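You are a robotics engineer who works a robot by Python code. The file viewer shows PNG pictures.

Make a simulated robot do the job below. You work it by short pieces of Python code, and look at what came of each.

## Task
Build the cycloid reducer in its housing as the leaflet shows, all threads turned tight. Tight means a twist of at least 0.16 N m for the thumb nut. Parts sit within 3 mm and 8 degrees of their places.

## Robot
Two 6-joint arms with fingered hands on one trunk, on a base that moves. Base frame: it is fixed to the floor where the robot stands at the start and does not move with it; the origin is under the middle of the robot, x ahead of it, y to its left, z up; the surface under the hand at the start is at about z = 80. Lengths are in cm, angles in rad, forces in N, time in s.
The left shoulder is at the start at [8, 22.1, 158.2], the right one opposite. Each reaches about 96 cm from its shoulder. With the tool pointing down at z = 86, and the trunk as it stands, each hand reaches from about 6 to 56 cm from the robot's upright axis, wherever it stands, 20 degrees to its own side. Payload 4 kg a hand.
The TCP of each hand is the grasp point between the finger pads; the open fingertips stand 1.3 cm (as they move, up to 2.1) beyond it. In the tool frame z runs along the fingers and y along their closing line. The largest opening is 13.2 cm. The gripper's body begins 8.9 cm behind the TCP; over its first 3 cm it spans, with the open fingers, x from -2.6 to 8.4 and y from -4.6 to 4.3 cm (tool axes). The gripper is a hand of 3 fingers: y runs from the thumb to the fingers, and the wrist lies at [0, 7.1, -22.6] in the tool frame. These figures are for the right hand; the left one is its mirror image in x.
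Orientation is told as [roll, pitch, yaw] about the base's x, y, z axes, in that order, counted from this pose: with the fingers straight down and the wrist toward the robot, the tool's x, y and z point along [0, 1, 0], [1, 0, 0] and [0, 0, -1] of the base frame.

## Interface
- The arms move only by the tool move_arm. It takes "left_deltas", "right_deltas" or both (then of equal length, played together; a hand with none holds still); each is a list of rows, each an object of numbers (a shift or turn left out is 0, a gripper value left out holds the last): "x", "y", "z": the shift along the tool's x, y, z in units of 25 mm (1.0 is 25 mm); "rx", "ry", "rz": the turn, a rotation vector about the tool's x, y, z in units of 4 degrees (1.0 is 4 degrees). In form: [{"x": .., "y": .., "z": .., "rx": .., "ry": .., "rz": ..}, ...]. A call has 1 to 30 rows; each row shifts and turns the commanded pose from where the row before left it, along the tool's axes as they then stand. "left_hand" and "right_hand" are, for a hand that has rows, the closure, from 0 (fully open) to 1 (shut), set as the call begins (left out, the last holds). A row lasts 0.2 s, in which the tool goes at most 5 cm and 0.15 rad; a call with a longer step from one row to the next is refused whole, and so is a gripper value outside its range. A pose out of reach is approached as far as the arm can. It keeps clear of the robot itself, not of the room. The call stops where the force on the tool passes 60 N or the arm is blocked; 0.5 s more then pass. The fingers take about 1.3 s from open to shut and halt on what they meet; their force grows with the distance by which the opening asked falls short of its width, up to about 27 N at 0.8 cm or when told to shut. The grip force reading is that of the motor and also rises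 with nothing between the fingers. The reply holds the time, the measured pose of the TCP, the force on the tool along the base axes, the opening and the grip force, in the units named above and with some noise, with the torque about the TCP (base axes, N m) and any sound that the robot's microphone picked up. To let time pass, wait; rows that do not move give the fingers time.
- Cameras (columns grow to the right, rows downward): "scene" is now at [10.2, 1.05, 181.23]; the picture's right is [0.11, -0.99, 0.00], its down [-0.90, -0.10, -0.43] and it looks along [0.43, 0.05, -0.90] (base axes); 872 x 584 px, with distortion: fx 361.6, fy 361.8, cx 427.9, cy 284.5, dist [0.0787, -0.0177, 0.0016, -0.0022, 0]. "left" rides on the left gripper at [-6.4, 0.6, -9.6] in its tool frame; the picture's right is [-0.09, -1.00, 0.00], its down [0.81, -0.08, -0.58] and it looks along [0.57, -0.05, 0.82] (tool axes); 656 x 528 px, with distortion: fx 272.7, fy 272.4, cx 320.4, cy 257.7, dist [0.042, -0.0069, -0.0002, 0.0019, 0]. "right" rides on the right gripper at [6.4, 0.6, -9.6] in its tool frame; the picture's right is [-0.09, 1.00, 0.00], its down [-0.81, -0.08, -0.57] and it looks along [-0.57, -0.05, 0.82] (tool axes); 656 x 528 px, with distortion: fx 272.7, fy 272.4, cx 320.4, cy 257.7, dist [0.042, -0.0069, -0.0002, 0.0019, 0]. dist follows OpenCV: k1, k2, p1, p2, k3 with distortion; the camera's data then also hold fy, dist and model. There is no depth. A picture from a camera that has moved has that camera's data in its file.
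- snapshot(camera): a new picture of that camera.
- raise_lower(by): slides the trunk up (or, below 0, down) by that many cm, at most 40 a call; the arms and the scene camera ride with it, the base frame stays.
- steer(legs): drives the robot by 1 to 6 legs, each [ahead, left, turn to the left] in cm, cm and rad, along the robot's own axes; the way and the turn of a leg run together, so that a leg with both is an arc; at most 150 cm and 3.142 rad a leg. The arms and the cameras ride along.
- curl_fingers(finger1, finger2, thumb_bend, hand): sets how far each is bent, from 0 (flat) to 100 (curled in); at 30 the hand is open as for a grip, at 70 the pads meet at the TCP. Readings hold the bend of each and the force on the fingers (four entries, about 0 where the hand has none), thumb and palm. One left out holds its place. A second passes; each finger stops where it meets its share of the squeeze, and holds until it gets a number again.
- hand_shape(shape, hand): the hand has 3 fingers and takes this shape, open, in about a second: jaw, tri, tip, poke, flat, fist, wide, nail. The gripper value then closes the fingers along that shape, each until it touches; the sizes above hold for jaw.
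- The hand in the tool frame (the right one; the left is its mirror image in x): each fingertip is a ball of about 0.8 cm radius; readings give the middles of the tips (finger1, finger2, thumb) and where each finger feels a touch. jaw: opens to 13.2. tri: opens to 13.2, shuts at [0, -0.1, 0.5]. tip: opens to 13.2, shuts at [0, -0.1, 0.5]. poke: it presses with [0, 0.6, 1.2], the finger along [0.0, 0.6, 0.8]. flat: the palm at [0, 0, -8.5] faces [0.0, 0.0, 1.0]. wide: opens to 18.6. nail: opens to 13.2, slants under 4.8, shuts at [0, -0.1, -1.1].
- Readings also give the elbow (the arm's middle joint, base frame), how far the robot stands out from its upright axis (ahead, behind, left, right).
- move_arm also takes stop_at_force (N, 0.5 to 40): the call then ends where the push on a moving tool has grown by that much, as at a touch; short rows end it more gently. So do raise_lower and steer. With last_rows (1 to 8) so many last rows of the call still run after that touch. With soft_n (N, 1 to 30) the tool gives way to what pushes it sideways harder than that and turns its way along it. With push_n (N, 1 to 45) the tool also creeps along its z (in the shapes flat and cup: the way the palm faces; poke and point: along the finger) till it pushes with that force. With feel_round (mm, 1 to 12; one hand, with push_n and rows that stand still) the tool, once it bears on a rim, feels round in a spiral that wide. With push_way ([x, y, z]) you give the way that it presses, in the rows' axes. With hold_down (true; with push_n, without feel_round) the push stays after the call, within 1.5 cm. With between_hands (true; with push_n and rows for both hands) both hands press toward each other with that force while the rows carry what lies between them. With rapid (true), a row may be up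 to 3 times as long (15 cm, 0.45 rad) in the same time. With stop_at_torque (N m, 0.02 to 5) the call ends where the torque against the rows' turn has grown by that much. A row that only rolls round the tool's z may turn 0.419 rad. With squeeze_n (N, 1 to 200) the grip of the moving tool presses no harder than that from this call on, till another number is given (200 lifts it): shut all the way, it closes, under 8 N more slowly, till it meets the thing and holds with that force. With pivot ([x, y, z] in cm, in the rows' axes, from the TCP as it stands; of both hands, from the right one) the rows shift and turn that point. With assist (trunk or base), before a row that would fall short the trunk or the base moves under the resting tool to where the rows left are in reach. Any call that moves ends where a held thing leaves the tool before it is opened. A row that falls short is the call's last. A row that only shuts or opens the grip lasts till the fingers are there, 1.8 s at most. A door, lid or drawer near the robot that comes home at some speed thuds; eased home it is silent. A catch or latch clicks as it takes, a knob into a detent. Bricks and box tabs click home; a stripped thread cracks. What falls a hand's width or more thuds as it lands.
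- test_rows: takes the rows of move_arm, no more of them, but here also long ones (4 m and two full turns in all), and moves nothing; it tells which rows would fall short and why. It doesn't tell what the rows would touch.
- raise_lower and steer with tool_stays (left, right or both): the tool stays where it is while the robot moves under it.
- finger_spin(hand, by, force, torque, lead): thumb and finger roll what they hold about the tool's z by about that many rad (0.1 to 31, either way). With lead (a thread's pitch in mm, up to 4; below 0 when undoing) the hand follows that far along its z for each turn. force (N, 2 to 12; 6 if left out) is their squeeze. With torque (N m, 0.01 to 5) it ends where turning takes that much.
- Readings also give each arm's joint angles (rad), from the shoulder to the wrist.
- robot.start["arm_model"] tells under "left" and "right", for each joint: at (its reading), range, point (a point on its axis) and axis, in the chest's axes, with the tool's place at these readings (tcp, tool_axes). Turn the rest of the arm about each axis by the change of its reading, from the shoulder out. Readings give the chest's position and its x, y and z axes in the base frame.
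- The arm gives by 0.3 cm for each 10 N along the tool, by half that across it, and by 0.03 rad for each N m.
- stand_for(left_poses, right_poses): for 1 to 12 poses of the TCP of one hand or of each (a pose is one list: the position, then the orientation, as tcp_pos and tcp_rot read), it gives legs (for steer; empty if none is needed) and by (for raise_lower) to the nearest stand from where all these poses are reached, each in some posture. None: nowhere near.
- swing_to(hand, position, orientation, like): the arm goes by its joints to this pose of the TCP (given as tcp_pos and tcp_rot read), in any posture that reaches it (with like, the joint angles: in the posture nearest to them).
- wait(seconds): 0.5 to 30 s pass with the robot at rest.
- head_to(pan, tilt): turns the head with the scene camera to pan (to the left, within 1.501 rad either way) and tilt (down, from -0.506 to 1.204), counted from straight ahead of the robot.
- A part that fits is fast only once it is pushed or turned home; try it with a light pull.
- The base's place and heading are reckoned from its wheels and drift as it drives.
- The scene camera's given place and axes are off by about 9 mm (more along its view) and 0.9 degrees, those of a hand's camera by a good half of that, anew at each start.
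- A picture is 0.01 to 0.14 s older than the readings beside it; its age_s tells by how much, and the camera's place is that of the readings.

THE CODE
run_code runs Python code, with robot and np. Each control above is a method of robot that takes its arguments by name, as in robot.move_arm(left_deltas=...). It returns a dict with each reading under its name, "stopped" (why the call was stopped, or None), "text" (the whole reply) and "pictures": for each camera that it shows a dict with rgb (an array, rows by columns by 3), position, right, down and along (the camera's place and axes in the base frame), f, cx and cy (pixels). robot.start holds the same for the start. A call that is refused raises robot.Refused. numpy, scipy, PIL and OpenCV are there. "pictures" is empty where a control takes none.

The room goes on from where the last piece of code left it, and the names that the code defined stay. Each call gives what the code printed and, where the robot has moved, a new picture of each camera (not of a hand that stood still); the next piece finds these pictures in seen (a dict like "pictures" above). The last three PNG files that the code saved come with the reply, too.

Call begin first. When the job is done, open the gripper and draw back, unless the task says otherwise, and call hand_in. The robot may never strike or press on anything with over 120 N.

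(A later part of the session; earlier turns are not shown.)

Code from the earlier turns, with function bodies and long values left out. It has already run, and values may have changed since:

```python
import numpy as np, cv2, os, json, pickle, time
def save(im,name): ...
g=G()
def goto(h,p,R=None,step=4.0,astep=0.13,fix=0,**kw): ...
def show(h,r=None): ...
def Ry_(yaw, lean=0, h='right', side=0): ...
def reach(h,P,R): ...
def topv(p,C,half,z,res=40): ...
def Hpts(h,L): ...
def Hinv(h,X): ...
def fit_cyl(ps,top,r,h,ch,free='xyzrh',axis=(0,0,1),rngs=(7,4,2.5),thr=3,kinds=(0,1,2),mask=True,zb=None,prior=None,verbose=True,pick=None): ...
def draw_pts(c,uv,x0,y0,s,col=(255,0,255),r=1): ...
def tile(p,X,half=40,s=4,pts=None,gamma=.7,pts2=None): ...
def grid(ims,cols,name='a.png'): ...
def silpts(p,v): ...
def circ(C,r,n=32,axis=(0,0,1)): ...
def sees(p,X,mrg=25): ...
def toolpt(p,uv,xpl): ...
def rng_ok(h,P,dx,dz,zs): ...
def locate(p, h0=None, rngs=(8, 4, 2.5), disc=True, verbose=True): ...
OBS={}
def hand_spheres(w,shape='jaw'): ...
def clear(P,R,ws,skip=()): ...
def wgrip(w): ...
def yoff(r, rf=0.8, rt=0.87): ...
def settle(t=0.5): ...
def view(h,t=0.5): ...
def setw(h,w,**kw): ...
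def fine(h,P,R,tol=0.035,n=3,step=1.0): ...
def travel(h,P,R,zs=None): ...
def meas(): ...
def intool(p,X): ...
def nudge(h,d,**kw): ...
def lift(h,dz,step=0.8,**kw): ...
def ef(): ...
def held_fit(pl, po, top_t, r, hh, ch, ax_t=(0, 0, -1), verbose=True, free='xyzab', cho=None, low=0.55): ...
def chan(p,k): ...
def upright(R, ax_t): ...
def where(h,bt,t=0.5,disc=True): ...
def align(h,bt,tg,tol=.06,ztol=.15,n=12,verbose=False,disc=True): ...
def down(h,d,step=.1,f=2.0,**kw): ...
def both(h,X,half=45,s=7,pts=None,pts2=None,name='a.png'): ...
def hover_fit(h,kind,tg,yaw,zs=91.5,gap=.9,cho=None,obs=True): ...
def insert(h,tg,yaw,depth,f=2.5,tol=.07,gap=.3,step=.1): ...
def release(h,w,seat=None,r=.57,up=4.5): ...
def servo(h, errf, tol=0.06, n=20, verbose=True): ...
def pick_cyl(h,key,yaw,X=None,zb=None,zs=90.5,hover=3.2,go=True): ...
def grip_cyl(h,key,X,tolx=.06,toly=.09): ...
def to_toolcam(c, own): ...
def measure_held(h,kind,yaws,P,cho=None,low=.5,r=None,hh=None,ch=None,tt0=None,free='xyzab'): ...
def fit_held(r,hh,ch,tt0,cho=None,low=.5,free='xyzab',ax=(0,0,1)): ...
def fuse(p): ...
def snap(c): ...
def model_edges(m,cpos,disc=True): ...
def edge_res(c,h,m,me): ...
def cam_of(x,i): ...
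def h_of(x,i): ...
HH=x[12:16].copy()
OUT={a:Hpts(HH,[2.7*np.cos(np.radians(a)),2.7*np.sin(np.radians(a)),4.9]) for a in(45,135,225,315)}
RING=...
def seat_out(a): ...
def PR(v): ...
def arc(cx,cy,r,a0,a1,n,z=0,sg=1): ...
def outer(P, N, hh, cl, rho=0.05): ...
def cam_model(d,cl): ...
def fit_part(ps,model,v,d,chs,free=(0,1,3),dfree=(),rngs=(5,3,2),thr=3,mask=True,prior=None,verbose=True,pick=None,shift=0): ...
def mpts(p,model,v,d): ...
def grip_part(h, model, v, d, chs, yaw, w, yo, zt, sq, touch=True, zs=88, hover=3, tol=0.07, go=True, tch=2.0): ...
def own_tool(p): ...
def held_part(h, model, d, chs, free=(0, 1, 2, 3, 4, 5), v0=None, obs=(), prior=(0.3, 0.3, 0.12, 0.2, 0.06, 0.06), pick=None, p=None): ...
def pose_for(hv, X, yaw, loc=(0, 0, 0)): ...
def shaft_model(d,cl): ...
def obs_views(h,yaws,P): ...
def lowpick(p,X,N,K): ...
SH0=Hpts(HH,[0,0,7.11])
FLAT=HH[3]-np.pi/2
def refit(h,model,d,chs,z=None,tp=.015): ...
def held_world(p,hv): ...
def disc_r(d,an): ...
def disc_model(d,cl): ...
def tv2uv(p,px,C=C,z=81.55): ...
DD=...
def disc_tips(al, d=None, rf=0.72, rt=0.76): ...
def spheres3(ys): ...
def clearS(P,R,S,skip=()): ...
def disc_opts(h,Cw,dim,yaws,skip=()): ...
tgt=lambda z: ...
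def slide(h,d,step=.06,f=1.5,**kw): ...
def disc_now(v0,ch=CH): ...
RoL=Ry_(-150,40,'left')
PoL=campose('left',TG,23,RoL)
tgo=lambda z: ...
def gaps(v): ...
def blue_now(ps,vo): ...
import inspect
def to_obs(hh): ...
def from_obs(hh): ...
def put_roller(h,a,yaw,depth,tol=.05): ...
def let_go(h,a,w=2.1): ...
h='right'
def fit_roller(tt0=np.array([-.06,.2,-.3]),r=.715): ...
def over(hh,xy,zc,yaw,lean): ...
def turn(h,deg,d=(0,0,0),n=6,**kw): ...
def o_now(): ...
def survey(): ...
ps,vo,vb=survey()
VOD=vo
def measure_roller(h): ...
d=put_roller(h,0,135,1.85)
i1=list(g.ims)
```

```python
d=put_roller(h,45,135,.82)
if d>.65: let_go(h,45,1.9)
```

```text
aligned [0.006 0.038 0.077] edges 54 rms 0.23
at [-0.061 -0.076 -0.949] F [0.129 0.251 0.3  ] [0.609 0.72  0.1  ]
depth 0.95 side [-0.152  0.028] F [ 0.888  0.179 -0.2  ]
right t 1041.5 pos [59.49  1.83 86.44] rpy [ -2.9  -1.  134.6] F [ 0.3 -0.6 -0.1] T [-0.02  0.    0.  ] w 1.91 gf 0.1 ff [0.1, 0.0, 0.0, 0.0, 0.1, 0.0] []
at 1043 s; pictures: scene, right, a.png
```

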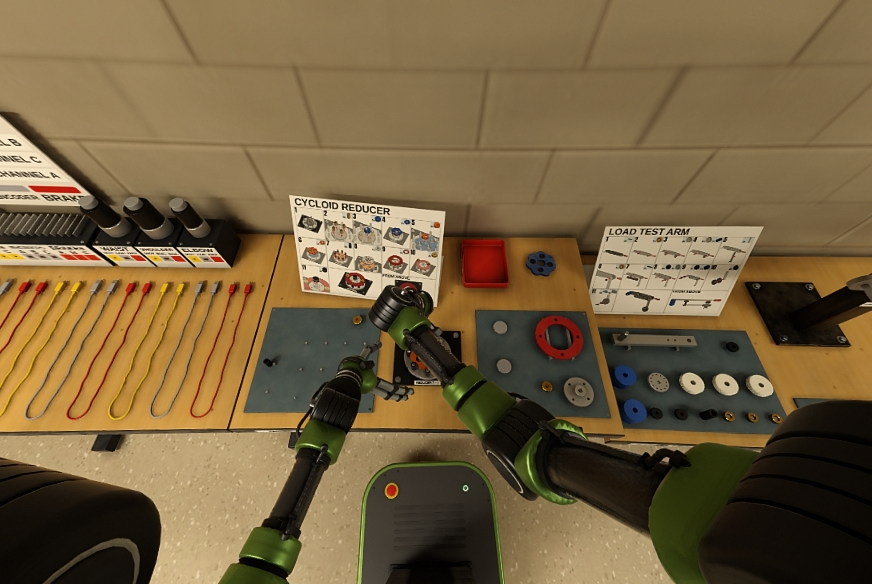

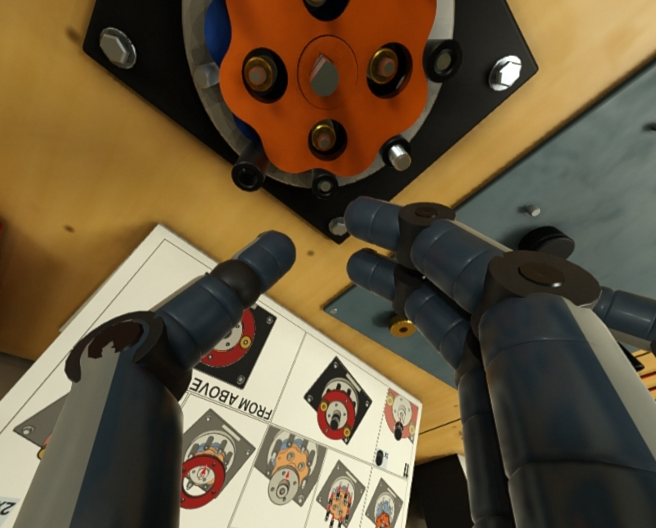

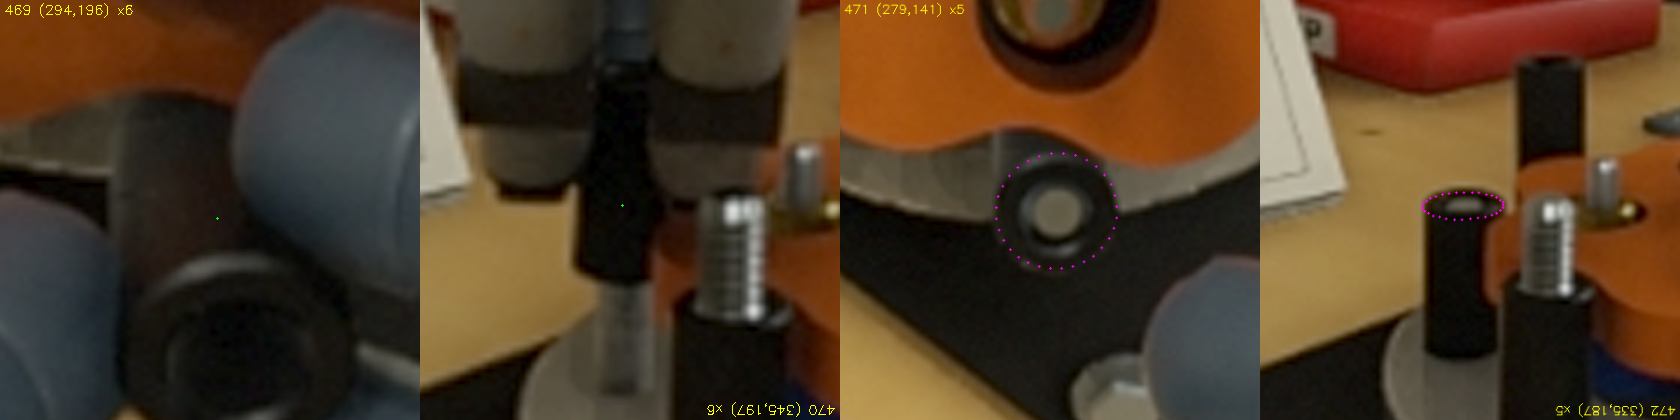

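```python
travel('right',[53,-8,93],Ry_(140,0,'right'));to_obs('right');from_obs('left');h='left'
pick_cyl(h,'r2',-106);i1=list(g.ims);grid(i1,len(i1),'b.png')
measure_roller(h);show(h)
```

```text
clear (0.46, 'peg10')
top [55.005 42.025 83.37 ] r 0.730 h 2.82 zb 80.55 tilt [0. 0.] [(59, 0.38)]
centred [ 0.015  0.363 -0.064] 2 px [313.43  247.086]
left t 1063.7 pos [55.16 42.36 83.33] rpy [   0.2    0.1 -106.1] F [0.2 0.7 0.3] T [-0.    0.01  0.02] w 0.62 gf 4.5 ff [2.4, 1.4, 0.0, 0.0, 3.7, 0.0] []
[[-1.19, 1.1, 0.5], [1.19, 1.04, 0.5], [-0.03, -1.03, 0.36]] [[-0.75, 0.73, 0.48], [0.62, 0.83, 0.45], [-0.06, -0.32, 0.4]]
left t 1065.5 pos [55.09 42.35 86.35] rpy [   0.2    0.1 -106.1] F [-0.5  0.2  0. ] T [ 0.01 -0.04  0.  ] w 0.62 gf 3.6 ff [2.5, 1.5, 0.0, 0.0, 3.6, 0.0] []
top [ 0.038 -0.343  0.299] r 0.715 h 2.82 zb -2.52 tilt [ 1.565 -2.775] [(21, 0.29), (21, 0.36), (22, 0.35), (21, 0.16)]
  tool: top [ 0.038  0.343 -0.299] bottom [-0.039  0.207  2.517] tilt [-1.562 -2.771]
left t 1076.1 pos [52.91 -1.07 94.02] rpy [  0.2   0.2 172.4] F [ 0.5  0.8 -0.3] T [-0.01 -0.01  0.  ] w 0.58 gf 3.9 ff [2.9, 1.7, 0.0, 0.0, 3.5, 0.0] []
at 1076 s; pictures: scene, right, left, b.png, a.png
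```

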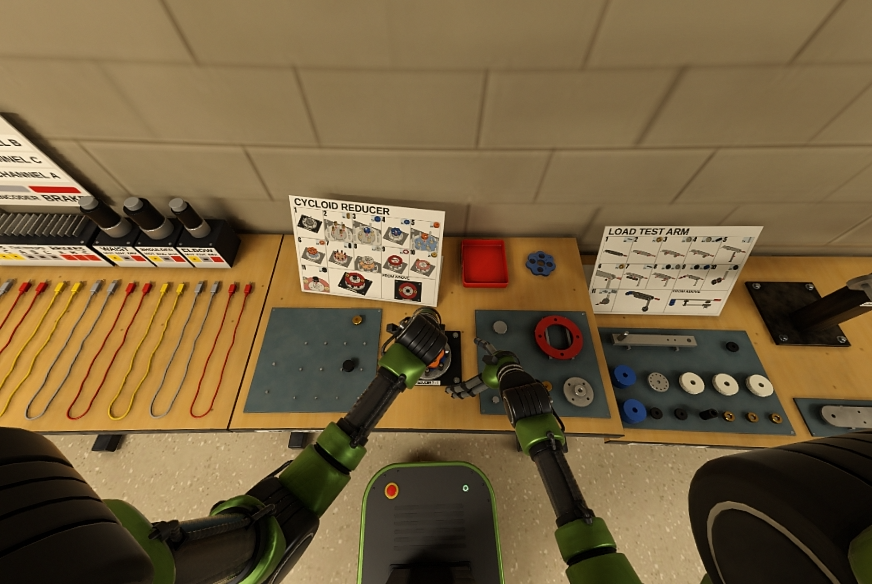

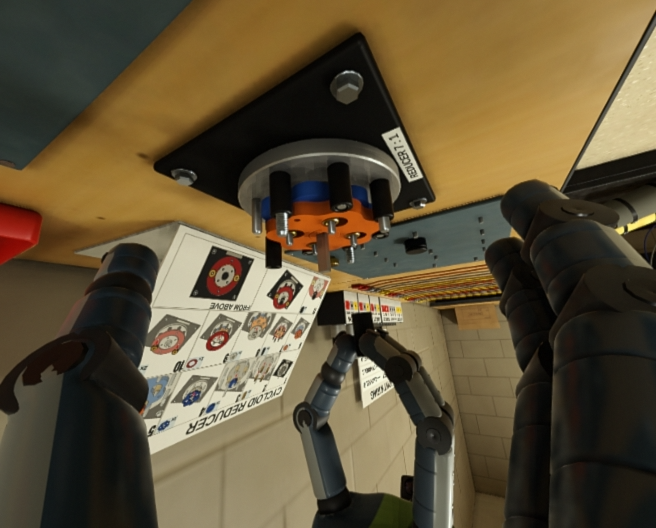

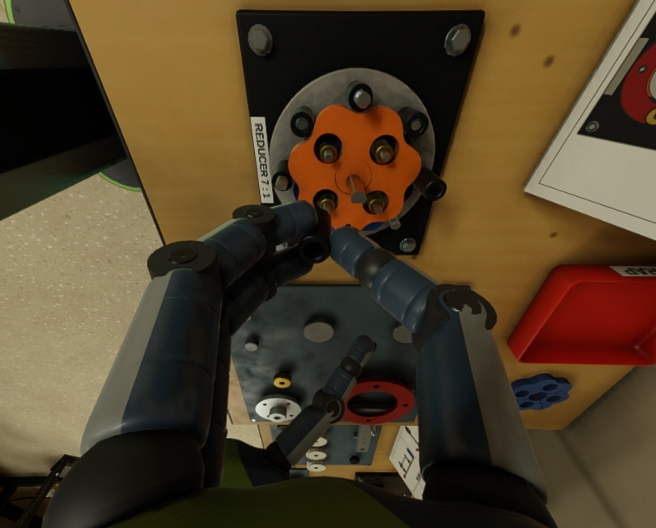

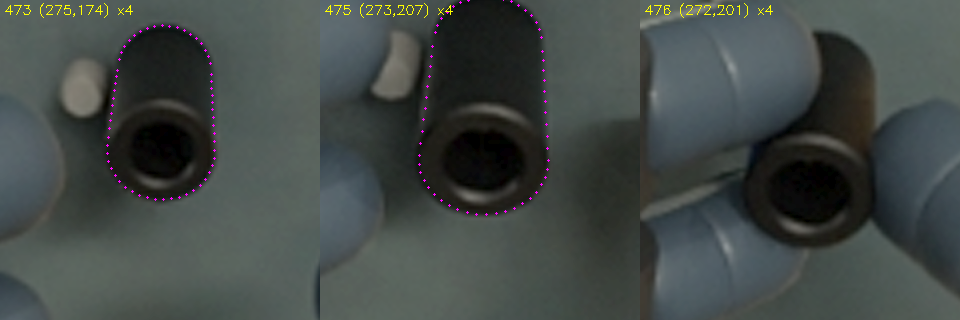

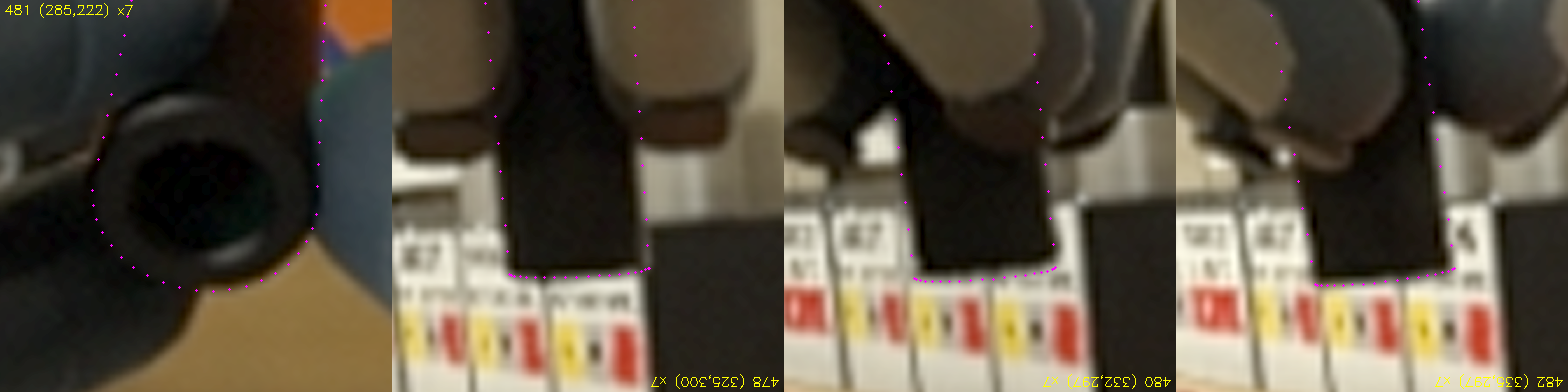

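```python
d=put_roller(h,315,-140,.85)
if d>.65: let_go(h,315,1.9)
```

```text
aligned [-0.01  -0.02  -0.004] edges 73 rms 0.20
at [-0.047 -0.05  -0.864] F [-0.164 -0.472  0.2  ] [ 0.983  0.21  -0.7  ]
depth 0.86 side [ 0.025 -0.03 ] F [ 0.751 -0.705 -0.8  ]
left t 1088.7 pos [59.06 -4.96 86.49] rpy [   1.7   -2.6 -140.1] F [-1.   0.6  0. ] T [0.02 0.02 0.  ] w 1.91 gf 0.0 ff [0.1, 0.1, 0.0, 0.1, 0.0, 0.0] []
at 1090 s; pictures: scene, left, a.png
```

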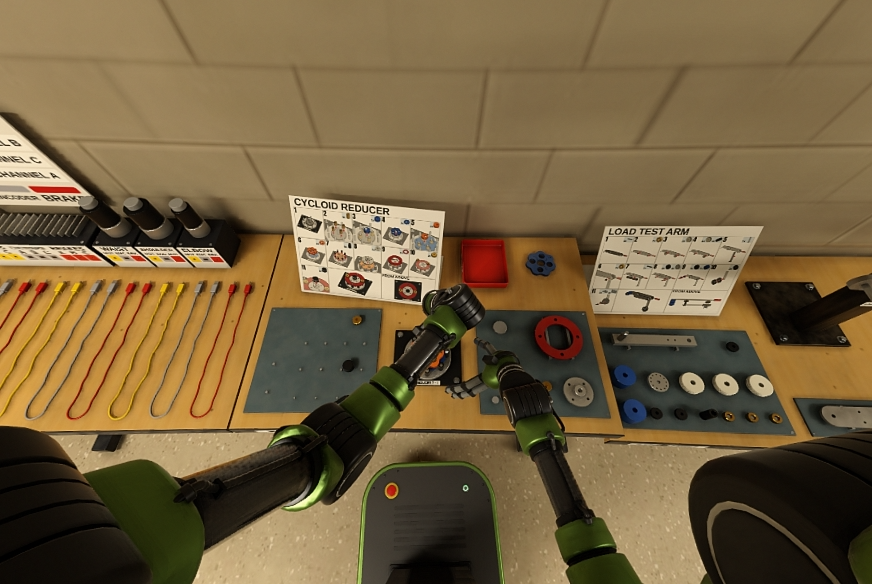

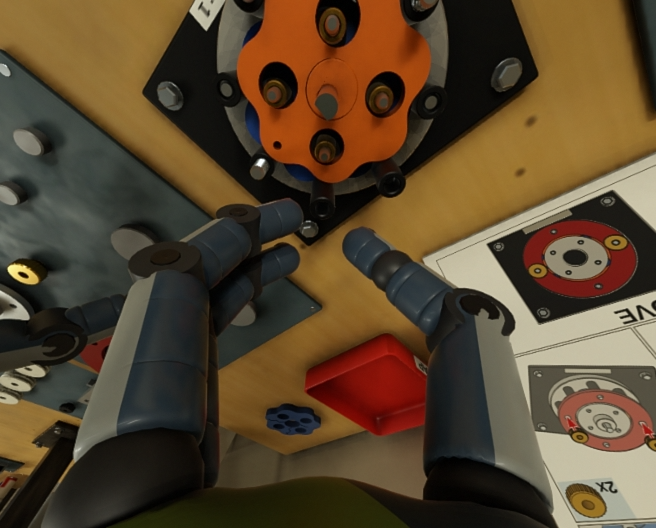

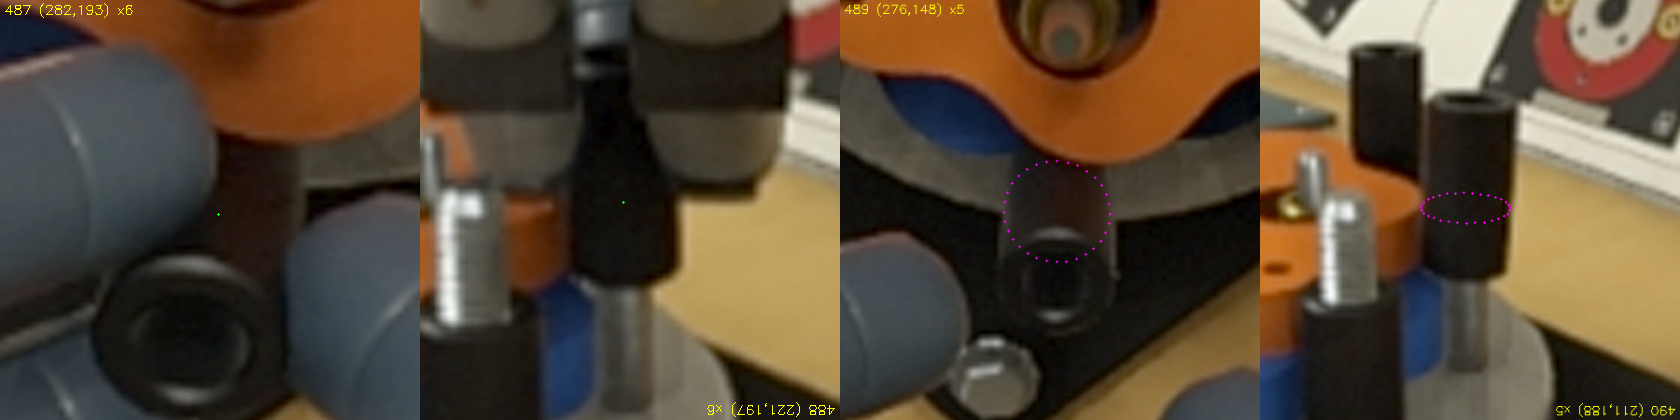

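```python
OBS['R315']=(*RING[315][:2],HH[2]+5.72,.73)
R=Ry_(-90+np.degrees(HH[3]),0,h);P=np.r_[HH[:2]+[0,-.05],HH[2]+3.96+1.5];w=4.7
print(clear(P,R,[w]),clear(P+[-.3,0,0],R,[w]),reach(h,P,R),reach(h,P+[0,0,5],R))
travel(h,P+[0,0,5],R);setw(h,w);goto(h,P+[0,0,.6],R,step=.8,stop_at_force=3);settle()
print(where(h,[0,0,0])-P)
r=down(h,1.0,.06,3.0);r=settle();show(h);print(r[h+'_fingertips'],r.get(h+'_touch'),where(h,[0,0,0])-P)
vo=VOD;v=o_now()
slide(h,[-.2,0,0],.04,0);settle();show(h);v=o_now()
a,b,ims=both(h,vo[:3],90,4)
```

```text
(0.4, 'o315') (0.3, 'o225') 0.2878418963096874 0.1386739850186156
[ 0.036 -0.09   0.501]
STOPPED: stopped in row 15 (left hand): the force on the tool changed by as much as was asked; the commanded pose now lies on the row's line, as far along as the tool got
left t 1100.5 pos [55.42 -1.26 86.24] rpy [  0.1  -0.1 -92.6] F [ 0.6  0.2 -0.9] T [-0.01 -0.   -0.01] w 4.66 gf 0.0 ff [0.0, 0.0, 0.1, 0.1, 0.1, 0.1] []
[[-1.17, 3.09, 0.51], [1.17, 3.18, 0.51], [-0.05, -3.22, 0.41]] None [ 0.004 -0.011 -0.065]
orange [-0.039  0.288  3.934] yaw 268.5 [(163, 0.25)] [0.749 0.77  0.817 0.81  0.787 0.755 0.734 0.731]
left t 1102.8 pos [55.04 -1.44 86.29] rpy [  0.1  -0.2 -92.6] F [1.  0.8 2.2] T [-0.03  0.    0.01] w 4.67 gf 0.1 ff [0.5, 0.6, 0.0, 0.1, 0.5, 0.0] []
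orange [-0.051  0.285  3.934] yaw 268.4 [(166, 0.23)] [0.756 0.781 0.822 0.802 0.777 0.748 0.732 0.734]
at 1103 s; pictures: scene, left, a.png
```

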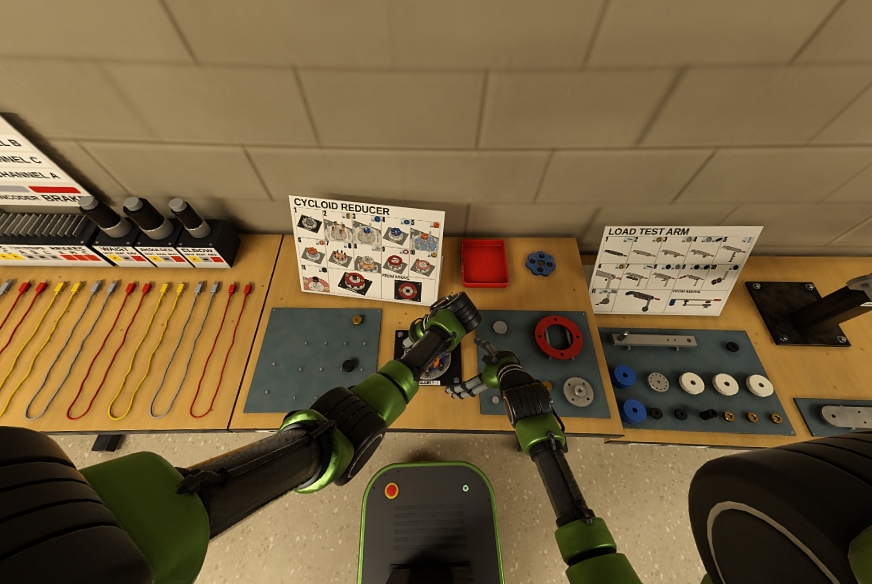

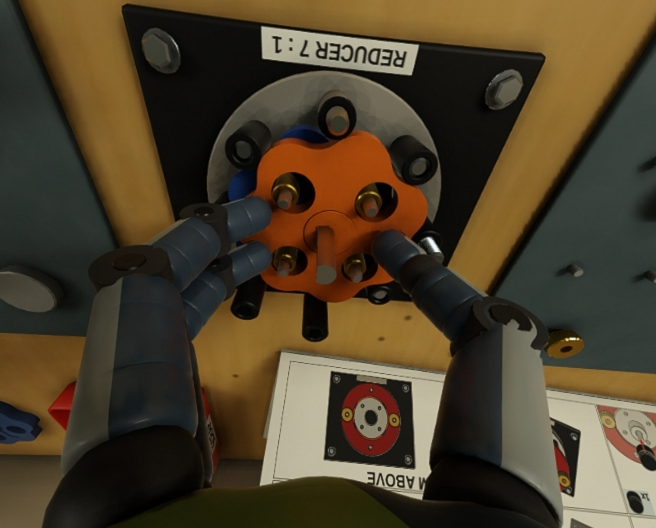

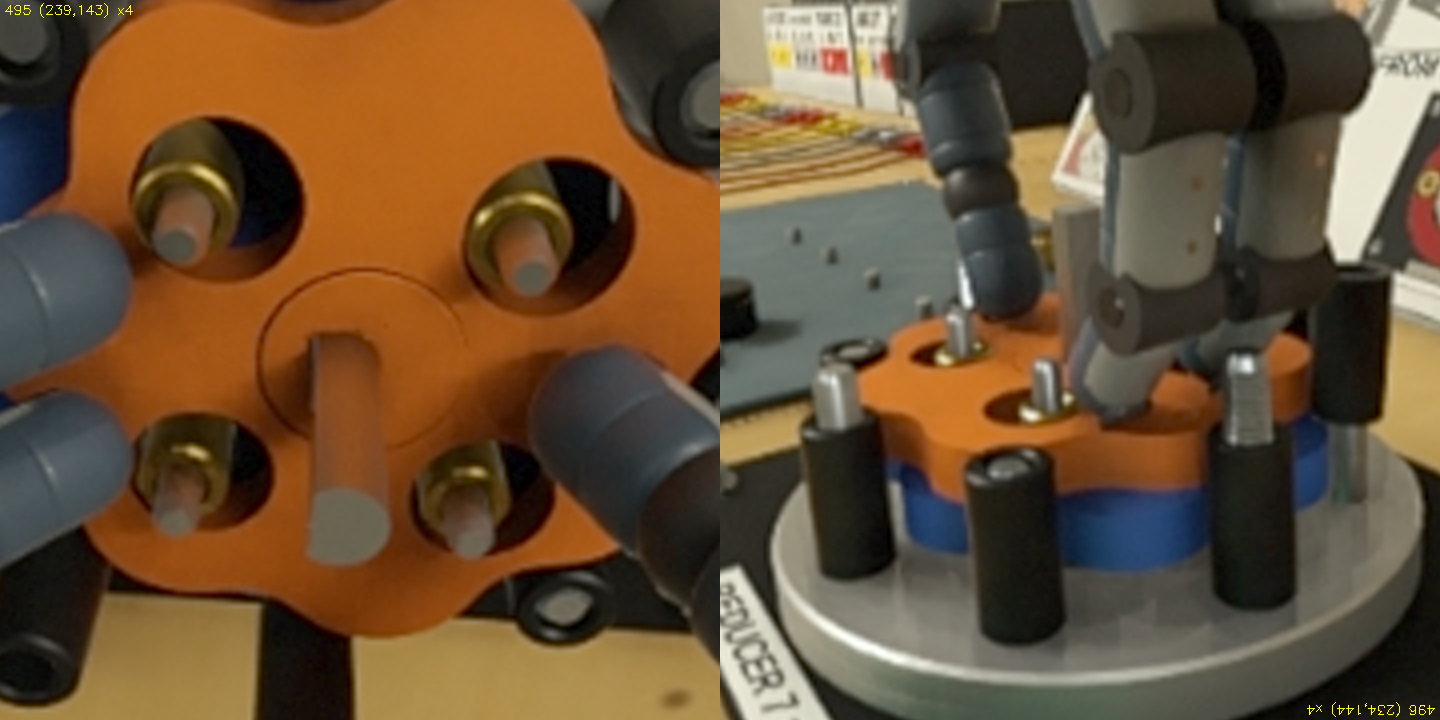

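```python
down(h,.08,.04,0);settle();show(h)
turn(h,-2.5,(-.03,0,0));settle();show(h);v=o_now()
a,b,ims=both(h,vo[:3],90,4)
```

```text
left t 1103.8 pos [55.02 -1.41 86.29] rpy [  0.1  -0.2 -92.6] F [ 0.5 -1.1  2. ] T [-0.05  0.02 -0.02] w 4.76 gf 0.0 ff [0.7, 0.8, 0.0, 0.1, 0.5, 0.1] []
left t 1105.8 pos [55.02 -1.39 86.27] rpy [ -0.1  -0.1 -95.3] F [ 1.  -0.7  1.6] T [-0.03  0.01  0.01] w 4.77 gf 0.1 ff [0.7, 0.6, 0.0, 0.0, 0.9, 0.0] []
orange [-0.052  0.305  3.934] yaw 267.4 [(169, 0.23)] [0.732 0.737 0.772 0.83  0.825 0.793 0.759 0.736]
at 1106 s; pictures: scene, a.png
```

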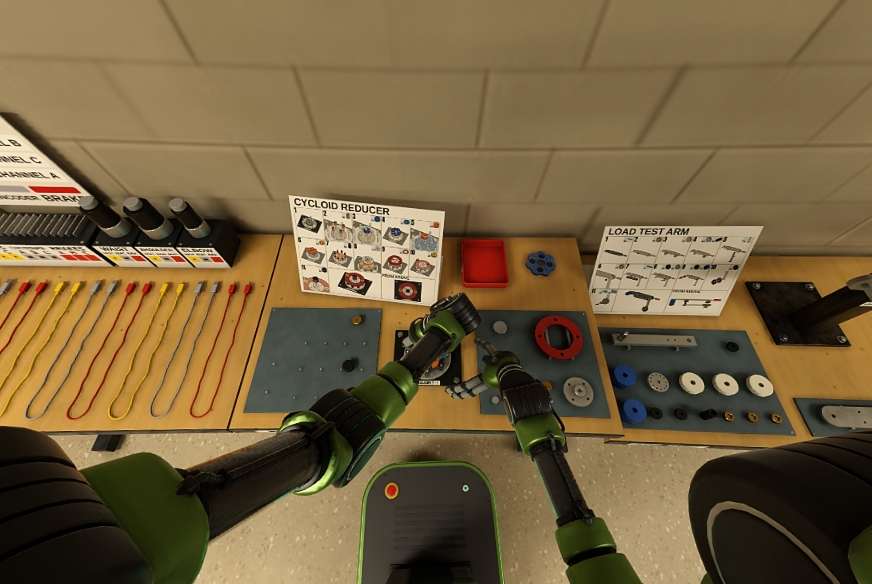

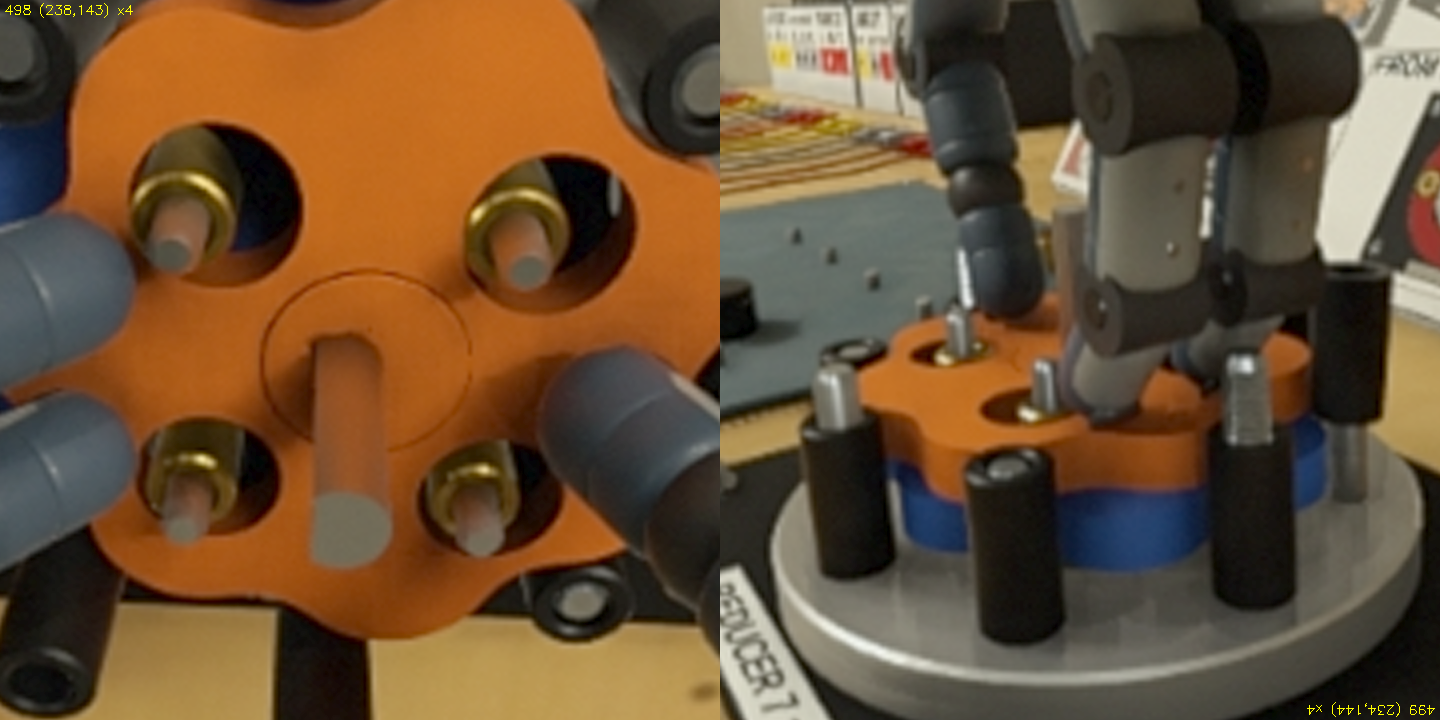

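```python
down(h,.1,.05,0);settle();show(h)
turn(h,-2.5,(-.0,0,0));settle();show(h);v=o_now()
a,b,ims=both(h,vo[:3],125,3)
```

```text
left t 1107.2 pos [55.05 -1.42 86.31] rpy [ -0.1  -0.3 -95.2] F [0.1 0.1 6.6] T [-0.15  0.02 -0.03] w 4.55 gf 0.1 ff [2.3, 2.9, 0.0, 0.0, 0.6, 0.0] []
left t 1109.1 pos [55.05 -1.39 86.27] rpy [  0.    0.1 -97.6] F [ 1.5 -0.5  4.5] T [-0.13  0.02  0.04] w 4.87 gf 0.0 ff [3.8, 0.0, 0.0, 0.0, 1.0, 0.1] []
orange [-0.052  0.305  3.934] yaw 267.1 [(172, 0.22)] [0.723 0.725 0.763 0.84  0.836 0.801 0.761 0.732]
at 1109 s; pictures: scene, a.png
```

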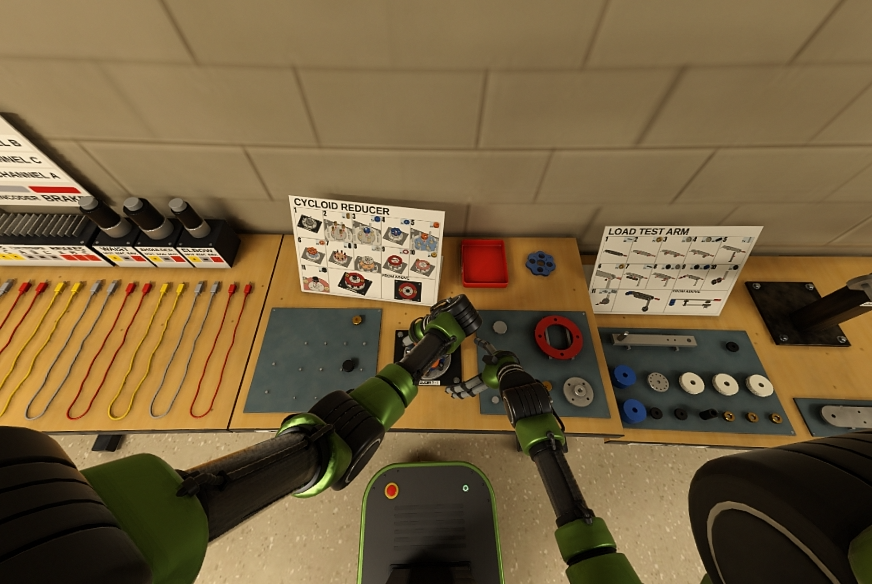

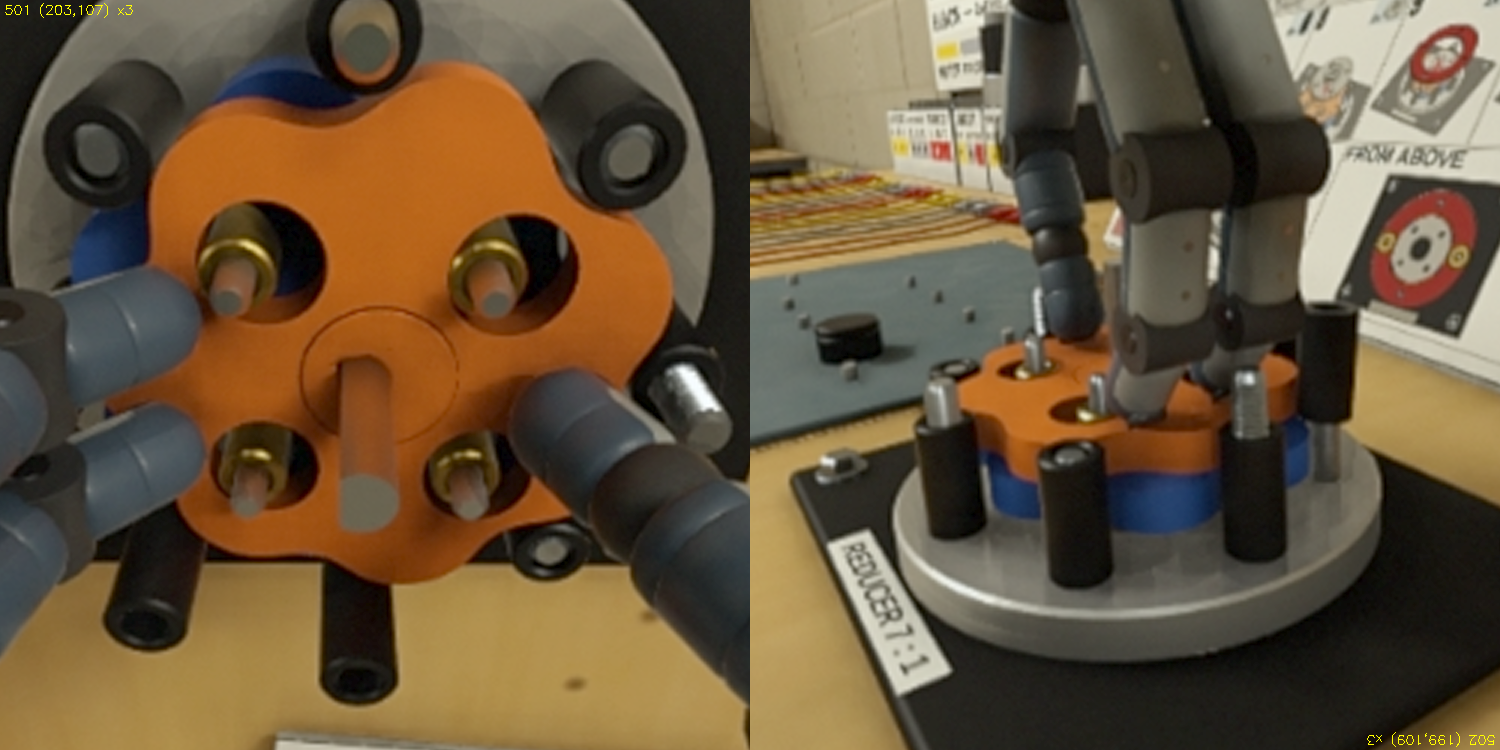

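```python
lift(h,5,.5);to_obs('left');from_obs('right');h='right';VOD=v
ps,vo,vb=survey()
an=np.arange(720)*np.pi/360
def outline(v): r=disc_r(DD,an);return np.c_[r*np.cos(an+v[3]),r*np.sin(an+v[3])]+v[:2]
for a in (243,246,249,252,290,293,296,299):
  for Rr in (4.75,4.9):
    X=Hpts(HH,np.array([Rr*np.cos(np.radians(a)),Rr*np.sin(np.radians(a)),2.89]))
    Rt=Ry_(180,0,h);P=X+[0,0,1.35]+Rt[:,1]*7.5
    print(a,Rr,'orange %.2f'%np.linalg.norm(outline(vo)-X[:2],axis=1).min(),'blue edge %.2f'%np.linalg.norm(outline(vb)-X[:2],axis=1).min(),clear(P,Rt,[13.2]),round(reach(h,P,Rt),2))
```

```text
orange [-0.105  0.326  3.94 ] yaw 267.3 [-0.028  0.057] [(199, 0.21), (206, 0.26)]
pos [55.332 -1.67  83.78 ] yaw 88.1 tilt [-0.012  0.05 ] {} [(27, 0.21), (24, 0.19)]
blue [ 0.026 -0.321  2.894] yaw 90.9
orange gaps [0.786 0.778 0.77  0.777 0.793 0.793 0.786 0.783]
blue gaps   [0.725 0.736 0.764 0.801 0.838 0.841 0.78  0.721]
243 4.75 orange 0.79 blue edge 0.25 (0.02, 'R225') 0.82
243 4.9 orange 0.93 blue edge 0.10 (0.01, 'R225') 0.82
246 4.75 orange 0.69 blue edge 0.29 (0.27, 'R225') 0.81
246 4.9 orange 0.83 blue edge 0.14 (0.26, 'R225') 0.81
249 4.75 orange 0.59 blue edge 0.29 (0.22, 'R270') 0.81
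249 4.9 orange 0.73 blue edge 0.14 (0.22, 'R270') 0.8
252 4.75 orange 0.50 blue edge 0.26 (-0.03, 'R270') 0.8
252 4.9 orange 0.64 blue edge 0.11 (-0.04, 'R270') 0.79
290 4.75 orange 0.91 blue edge 0.26 (0.18, 'R270') 0.71
290 4.9 orange 1.05 blue edge 0.12 (0.18, 'R270') 0.71
293 4.75 orange 1.01 blue edge 0.30 (-0.01, 'R315') 0.71
293 4.9 orange 1.15 blue edge 0.15 (0.0, 'R315') 0.71
296 4.75 orange 0.93 blue edge 0.31 (-0.26, 'R315') 0.71
296 4.9 orange 1.07 blue edge 0.16 (-0.25, 'R315') 0.7
299 4.75 orange 0.83 blue edge 0.27 (-0.51, 'R315') 0.71
299 4.9 orange 0.96 blue edge 0.12 (-0.51, 'R315') 0.7
at 1125 s; pictures: scene, right, left, a.png
```

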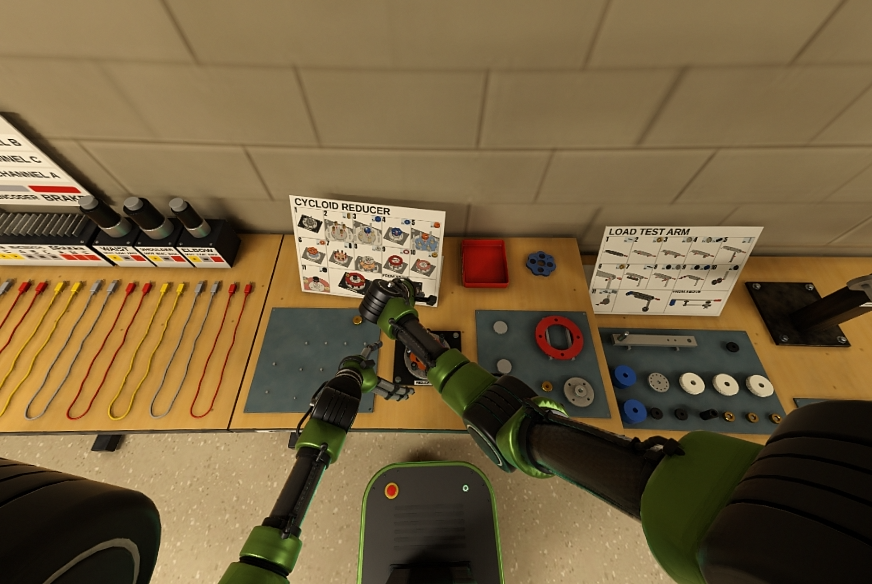

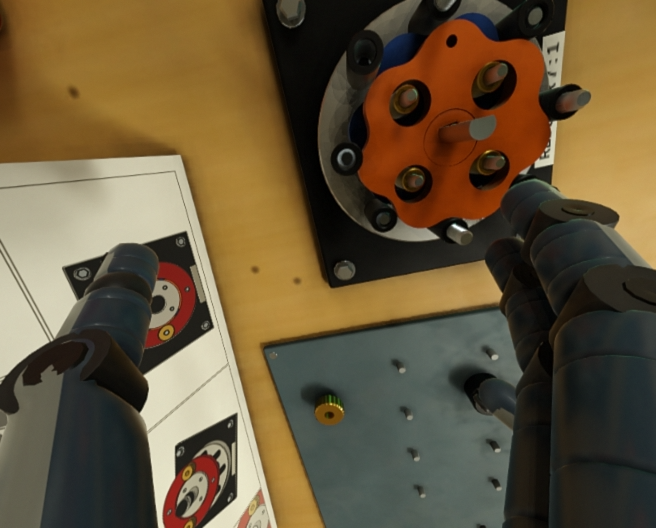

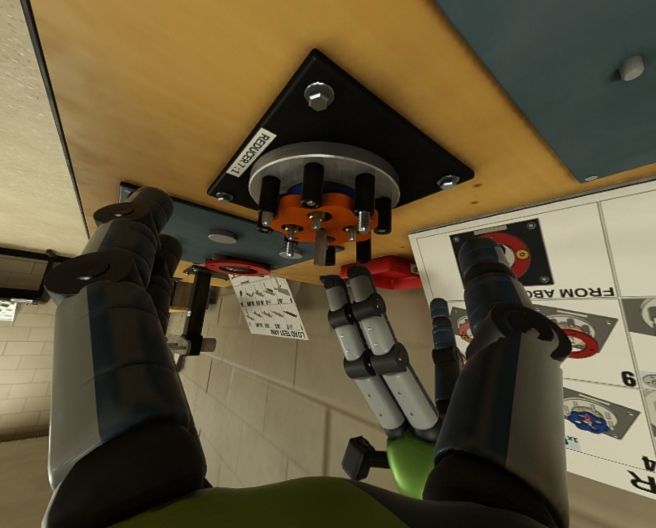

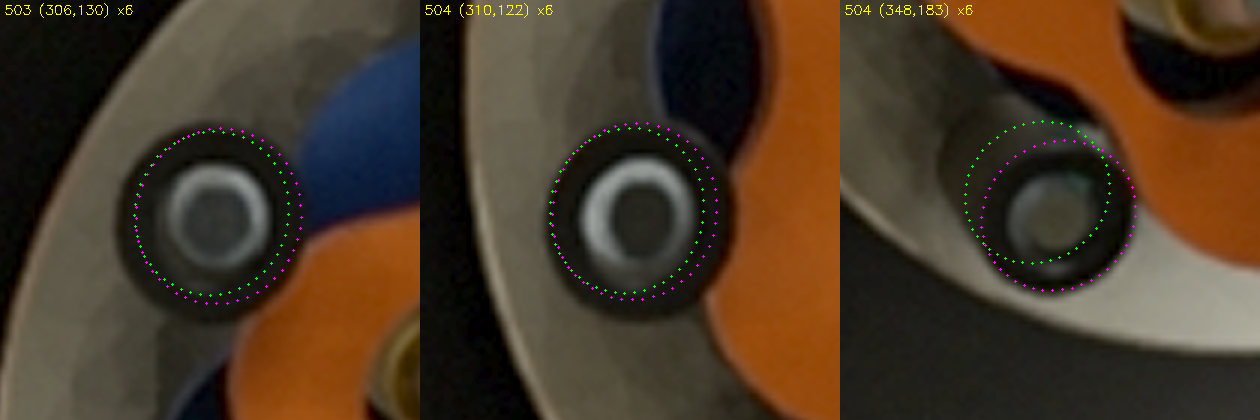

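```python
p=over('right',(55.3,-1.3),101.0,150,0)
ims=[]
for a in (45,135,225,315):
    ims.append(tile(p,OUT[a],25,8,pts=circ(OUT[a],.25,16),pts2=circ(OUT[a]-[0,0,1.0],.57,24)))
grid(ims,4,'a.png')
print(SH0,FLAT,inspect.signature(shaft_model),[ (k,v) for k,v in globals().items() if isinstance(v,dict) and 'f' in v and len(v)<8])
im=topv(p,HH,1.2,SH0[2],200);save(im,'b.png')
```

```text
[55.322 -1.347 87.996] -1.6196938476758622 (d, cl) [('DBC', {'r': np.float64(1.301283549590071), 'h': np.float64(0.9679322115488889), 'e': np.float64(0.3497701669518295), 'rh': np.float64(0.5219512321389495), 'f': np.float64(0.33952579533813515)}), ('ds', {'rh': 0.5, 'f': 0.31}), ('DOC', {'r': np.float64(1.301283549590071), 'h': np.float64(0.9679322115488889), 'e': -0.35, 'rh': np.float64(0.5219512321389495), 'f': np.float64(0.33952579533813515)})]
at 1127 s; pictures: scene, right, a.png, b.png
```

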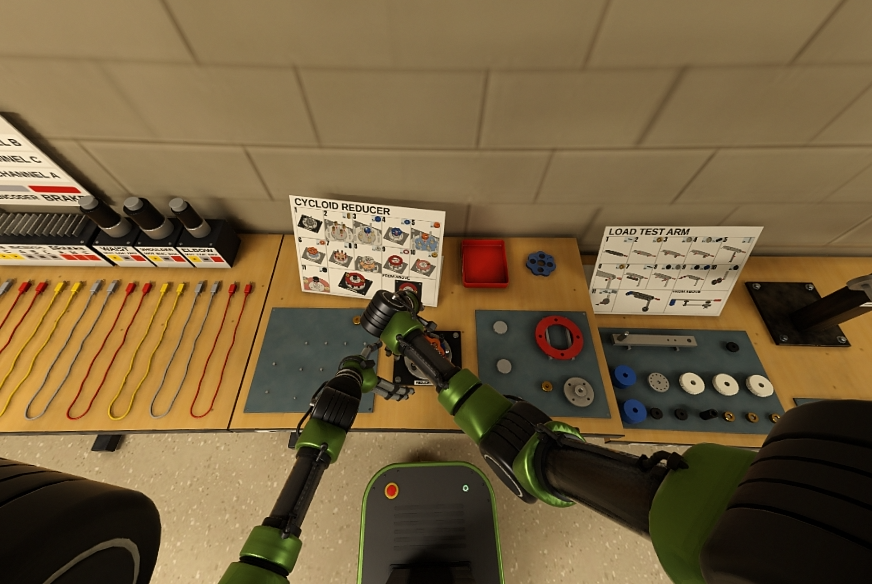

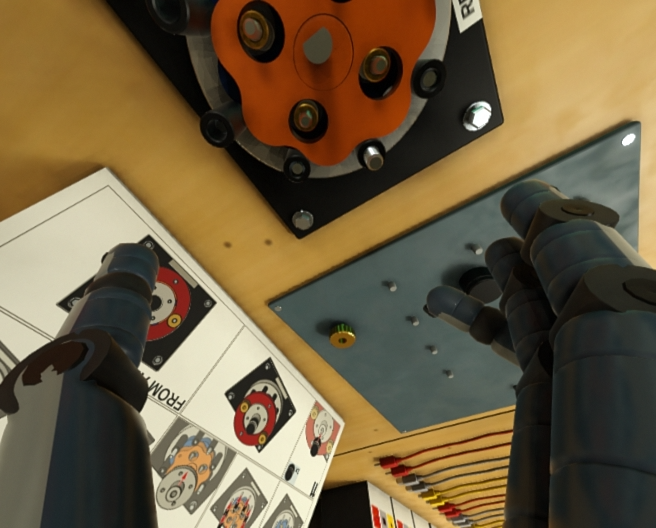

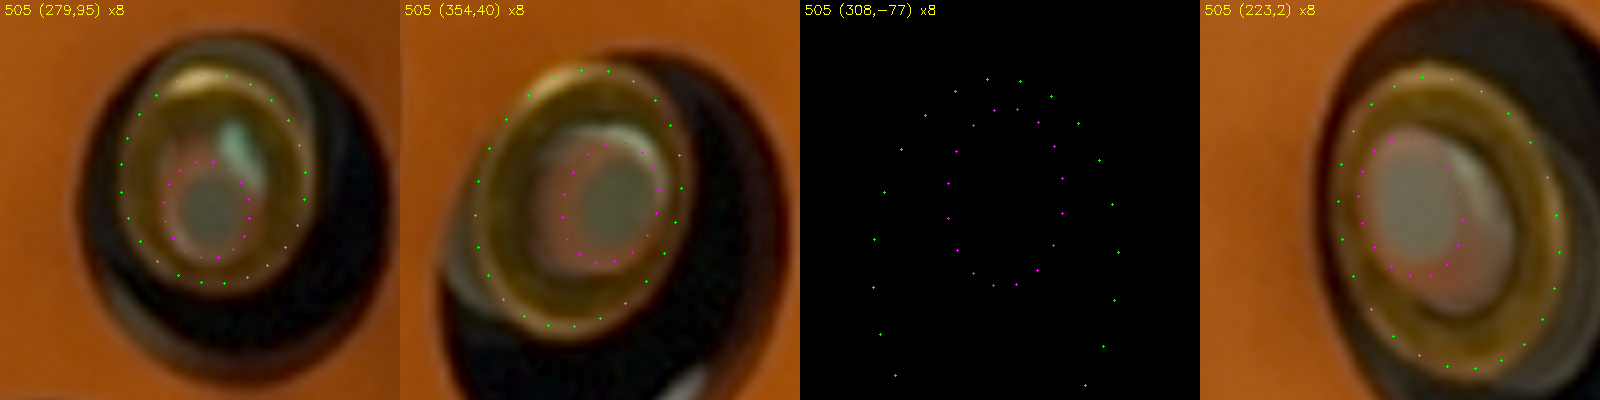

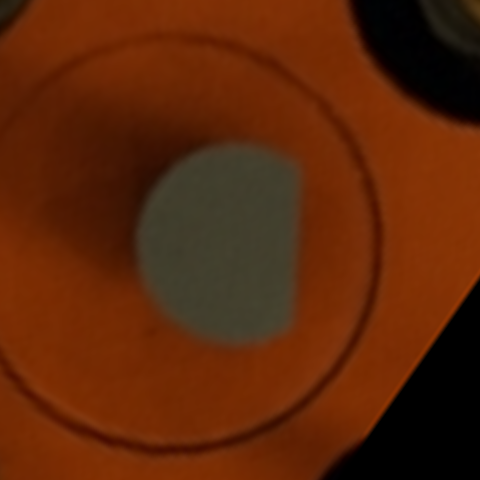

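```python
Ob=outline(vb);Oo=outline(vo)
for a in (336,338,340,341,342,343):
    u=np.array([np.cos(np.radians(a)+HH[3]),np.sin(np.radians(a)+HH[3])])
    Rr=next(r for r in np.arange(7,4,-.01) if np.linalg.norm(Ob-(HH[:2]+u*r),axis=1).min()<.76)
    X=np.r_[HH[:2]+u*Rr,HH[2]+2.6];j=np.linalg.norm(Ob-X[:2],axis=1).argmin();n=(Ob[j]-X[:2])/.76;rr=Ob[j]-vb[:2]
    Rt=Ry_(160,0,h);P=X+[0,0,.4]+Rt[:,1]*7.5
    print(a,'R %.2f'%Rr,'push dir %.0f'%np.degrees(np.arctan2(n[1],n[0])),'lever %.2f'%(rr[0]*n[1]-rr[1]*n[0]),clear(P,Rt,[13.2]),clear(P+Rt[:,1]*.25,Rt,[13.2]),P,round(reach(h,P,Rt),2))
```

```text
336 R 5.56 push dir 144 lever 1.13 (0.13, 'R315') (0.05, 'R315') [53.237 -1.289 83.886] 0.97
338 R 5.59 push dir 149 lever 0.83 (0.26, 'R0') (0.22, 'R0') [53.349 -1.127 83.886] 0.97
340 R 5.61 push dir 152 lever 0.82 (0.08, 'R0') (0.04, 'R0') [53.446 -0.956 83.886] 0.97
341 R 5.61 push dir 156 lever 0.51 (-0.01, 'R0') (-0.06, 'R0') [53.483 -0.866 83.886] 0.97
342 R 5.62 push dir 157 lever 0.50 (-0.1, 'R0') (-0.15, 'R0') [53.528 -0.778 83.886] 0.97
343 R 5.62 push dir 161 lever 0.19 (-0.18, 'R0') (-0.24, 'R0') [53.562 -0.686 83.886] 0.97
at 1127 s; pictures: none, as the robot has not moved
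```

```python
goto('left',PoL-RoL[:,2]*3,RoL,step=1.5)
Rt=Ry_(160,0,h);th=np.array([0,-7.5,.4]);X0=Hpts(HH,np.array([5.75,-2.05,2.65]))
P=X0-Rt@th;print(P,clear(P,Rt,[13.2]),clear(P+[-.8,0,0],Rt,[13.2]))
travel(h,P+[0,0,6.5],Rt);align(h,th,X0+[0,0,6.0],.08)
r=down(h,6.0,.3,2.5);settle();show(h);print(Hinv(HH,where(h,th)),g.st[h+'_fingertips'])
a,b,ims=both(h,X0,70,5)
```

```text
[53.918 -1.111 83.936] (0.26, 'R0') (0.2, 'R315')
aligned [ 0.028  0.029 -0.082] edges 108 rms 0.17
right t 1137.5 pos [53.85 -1.02 83.82] rpy [  0.2  -0.2 160.3] F [ 0.1 -0.1 -0.5] T [ 0.01 -0.02  0.  ] w 13.19 gf 0.0 ff [0.1, 0.1, 0.1, 0.0, 0.0, 0.0] []
[ 5.713 -1.991  2.585] [[1.16, 7.34, 0.5], [-1.15, 7.4, 0.48], [0.0, -7.57, 0.36]]
at 1138 s; pictures: scene, right, left, a.png
```

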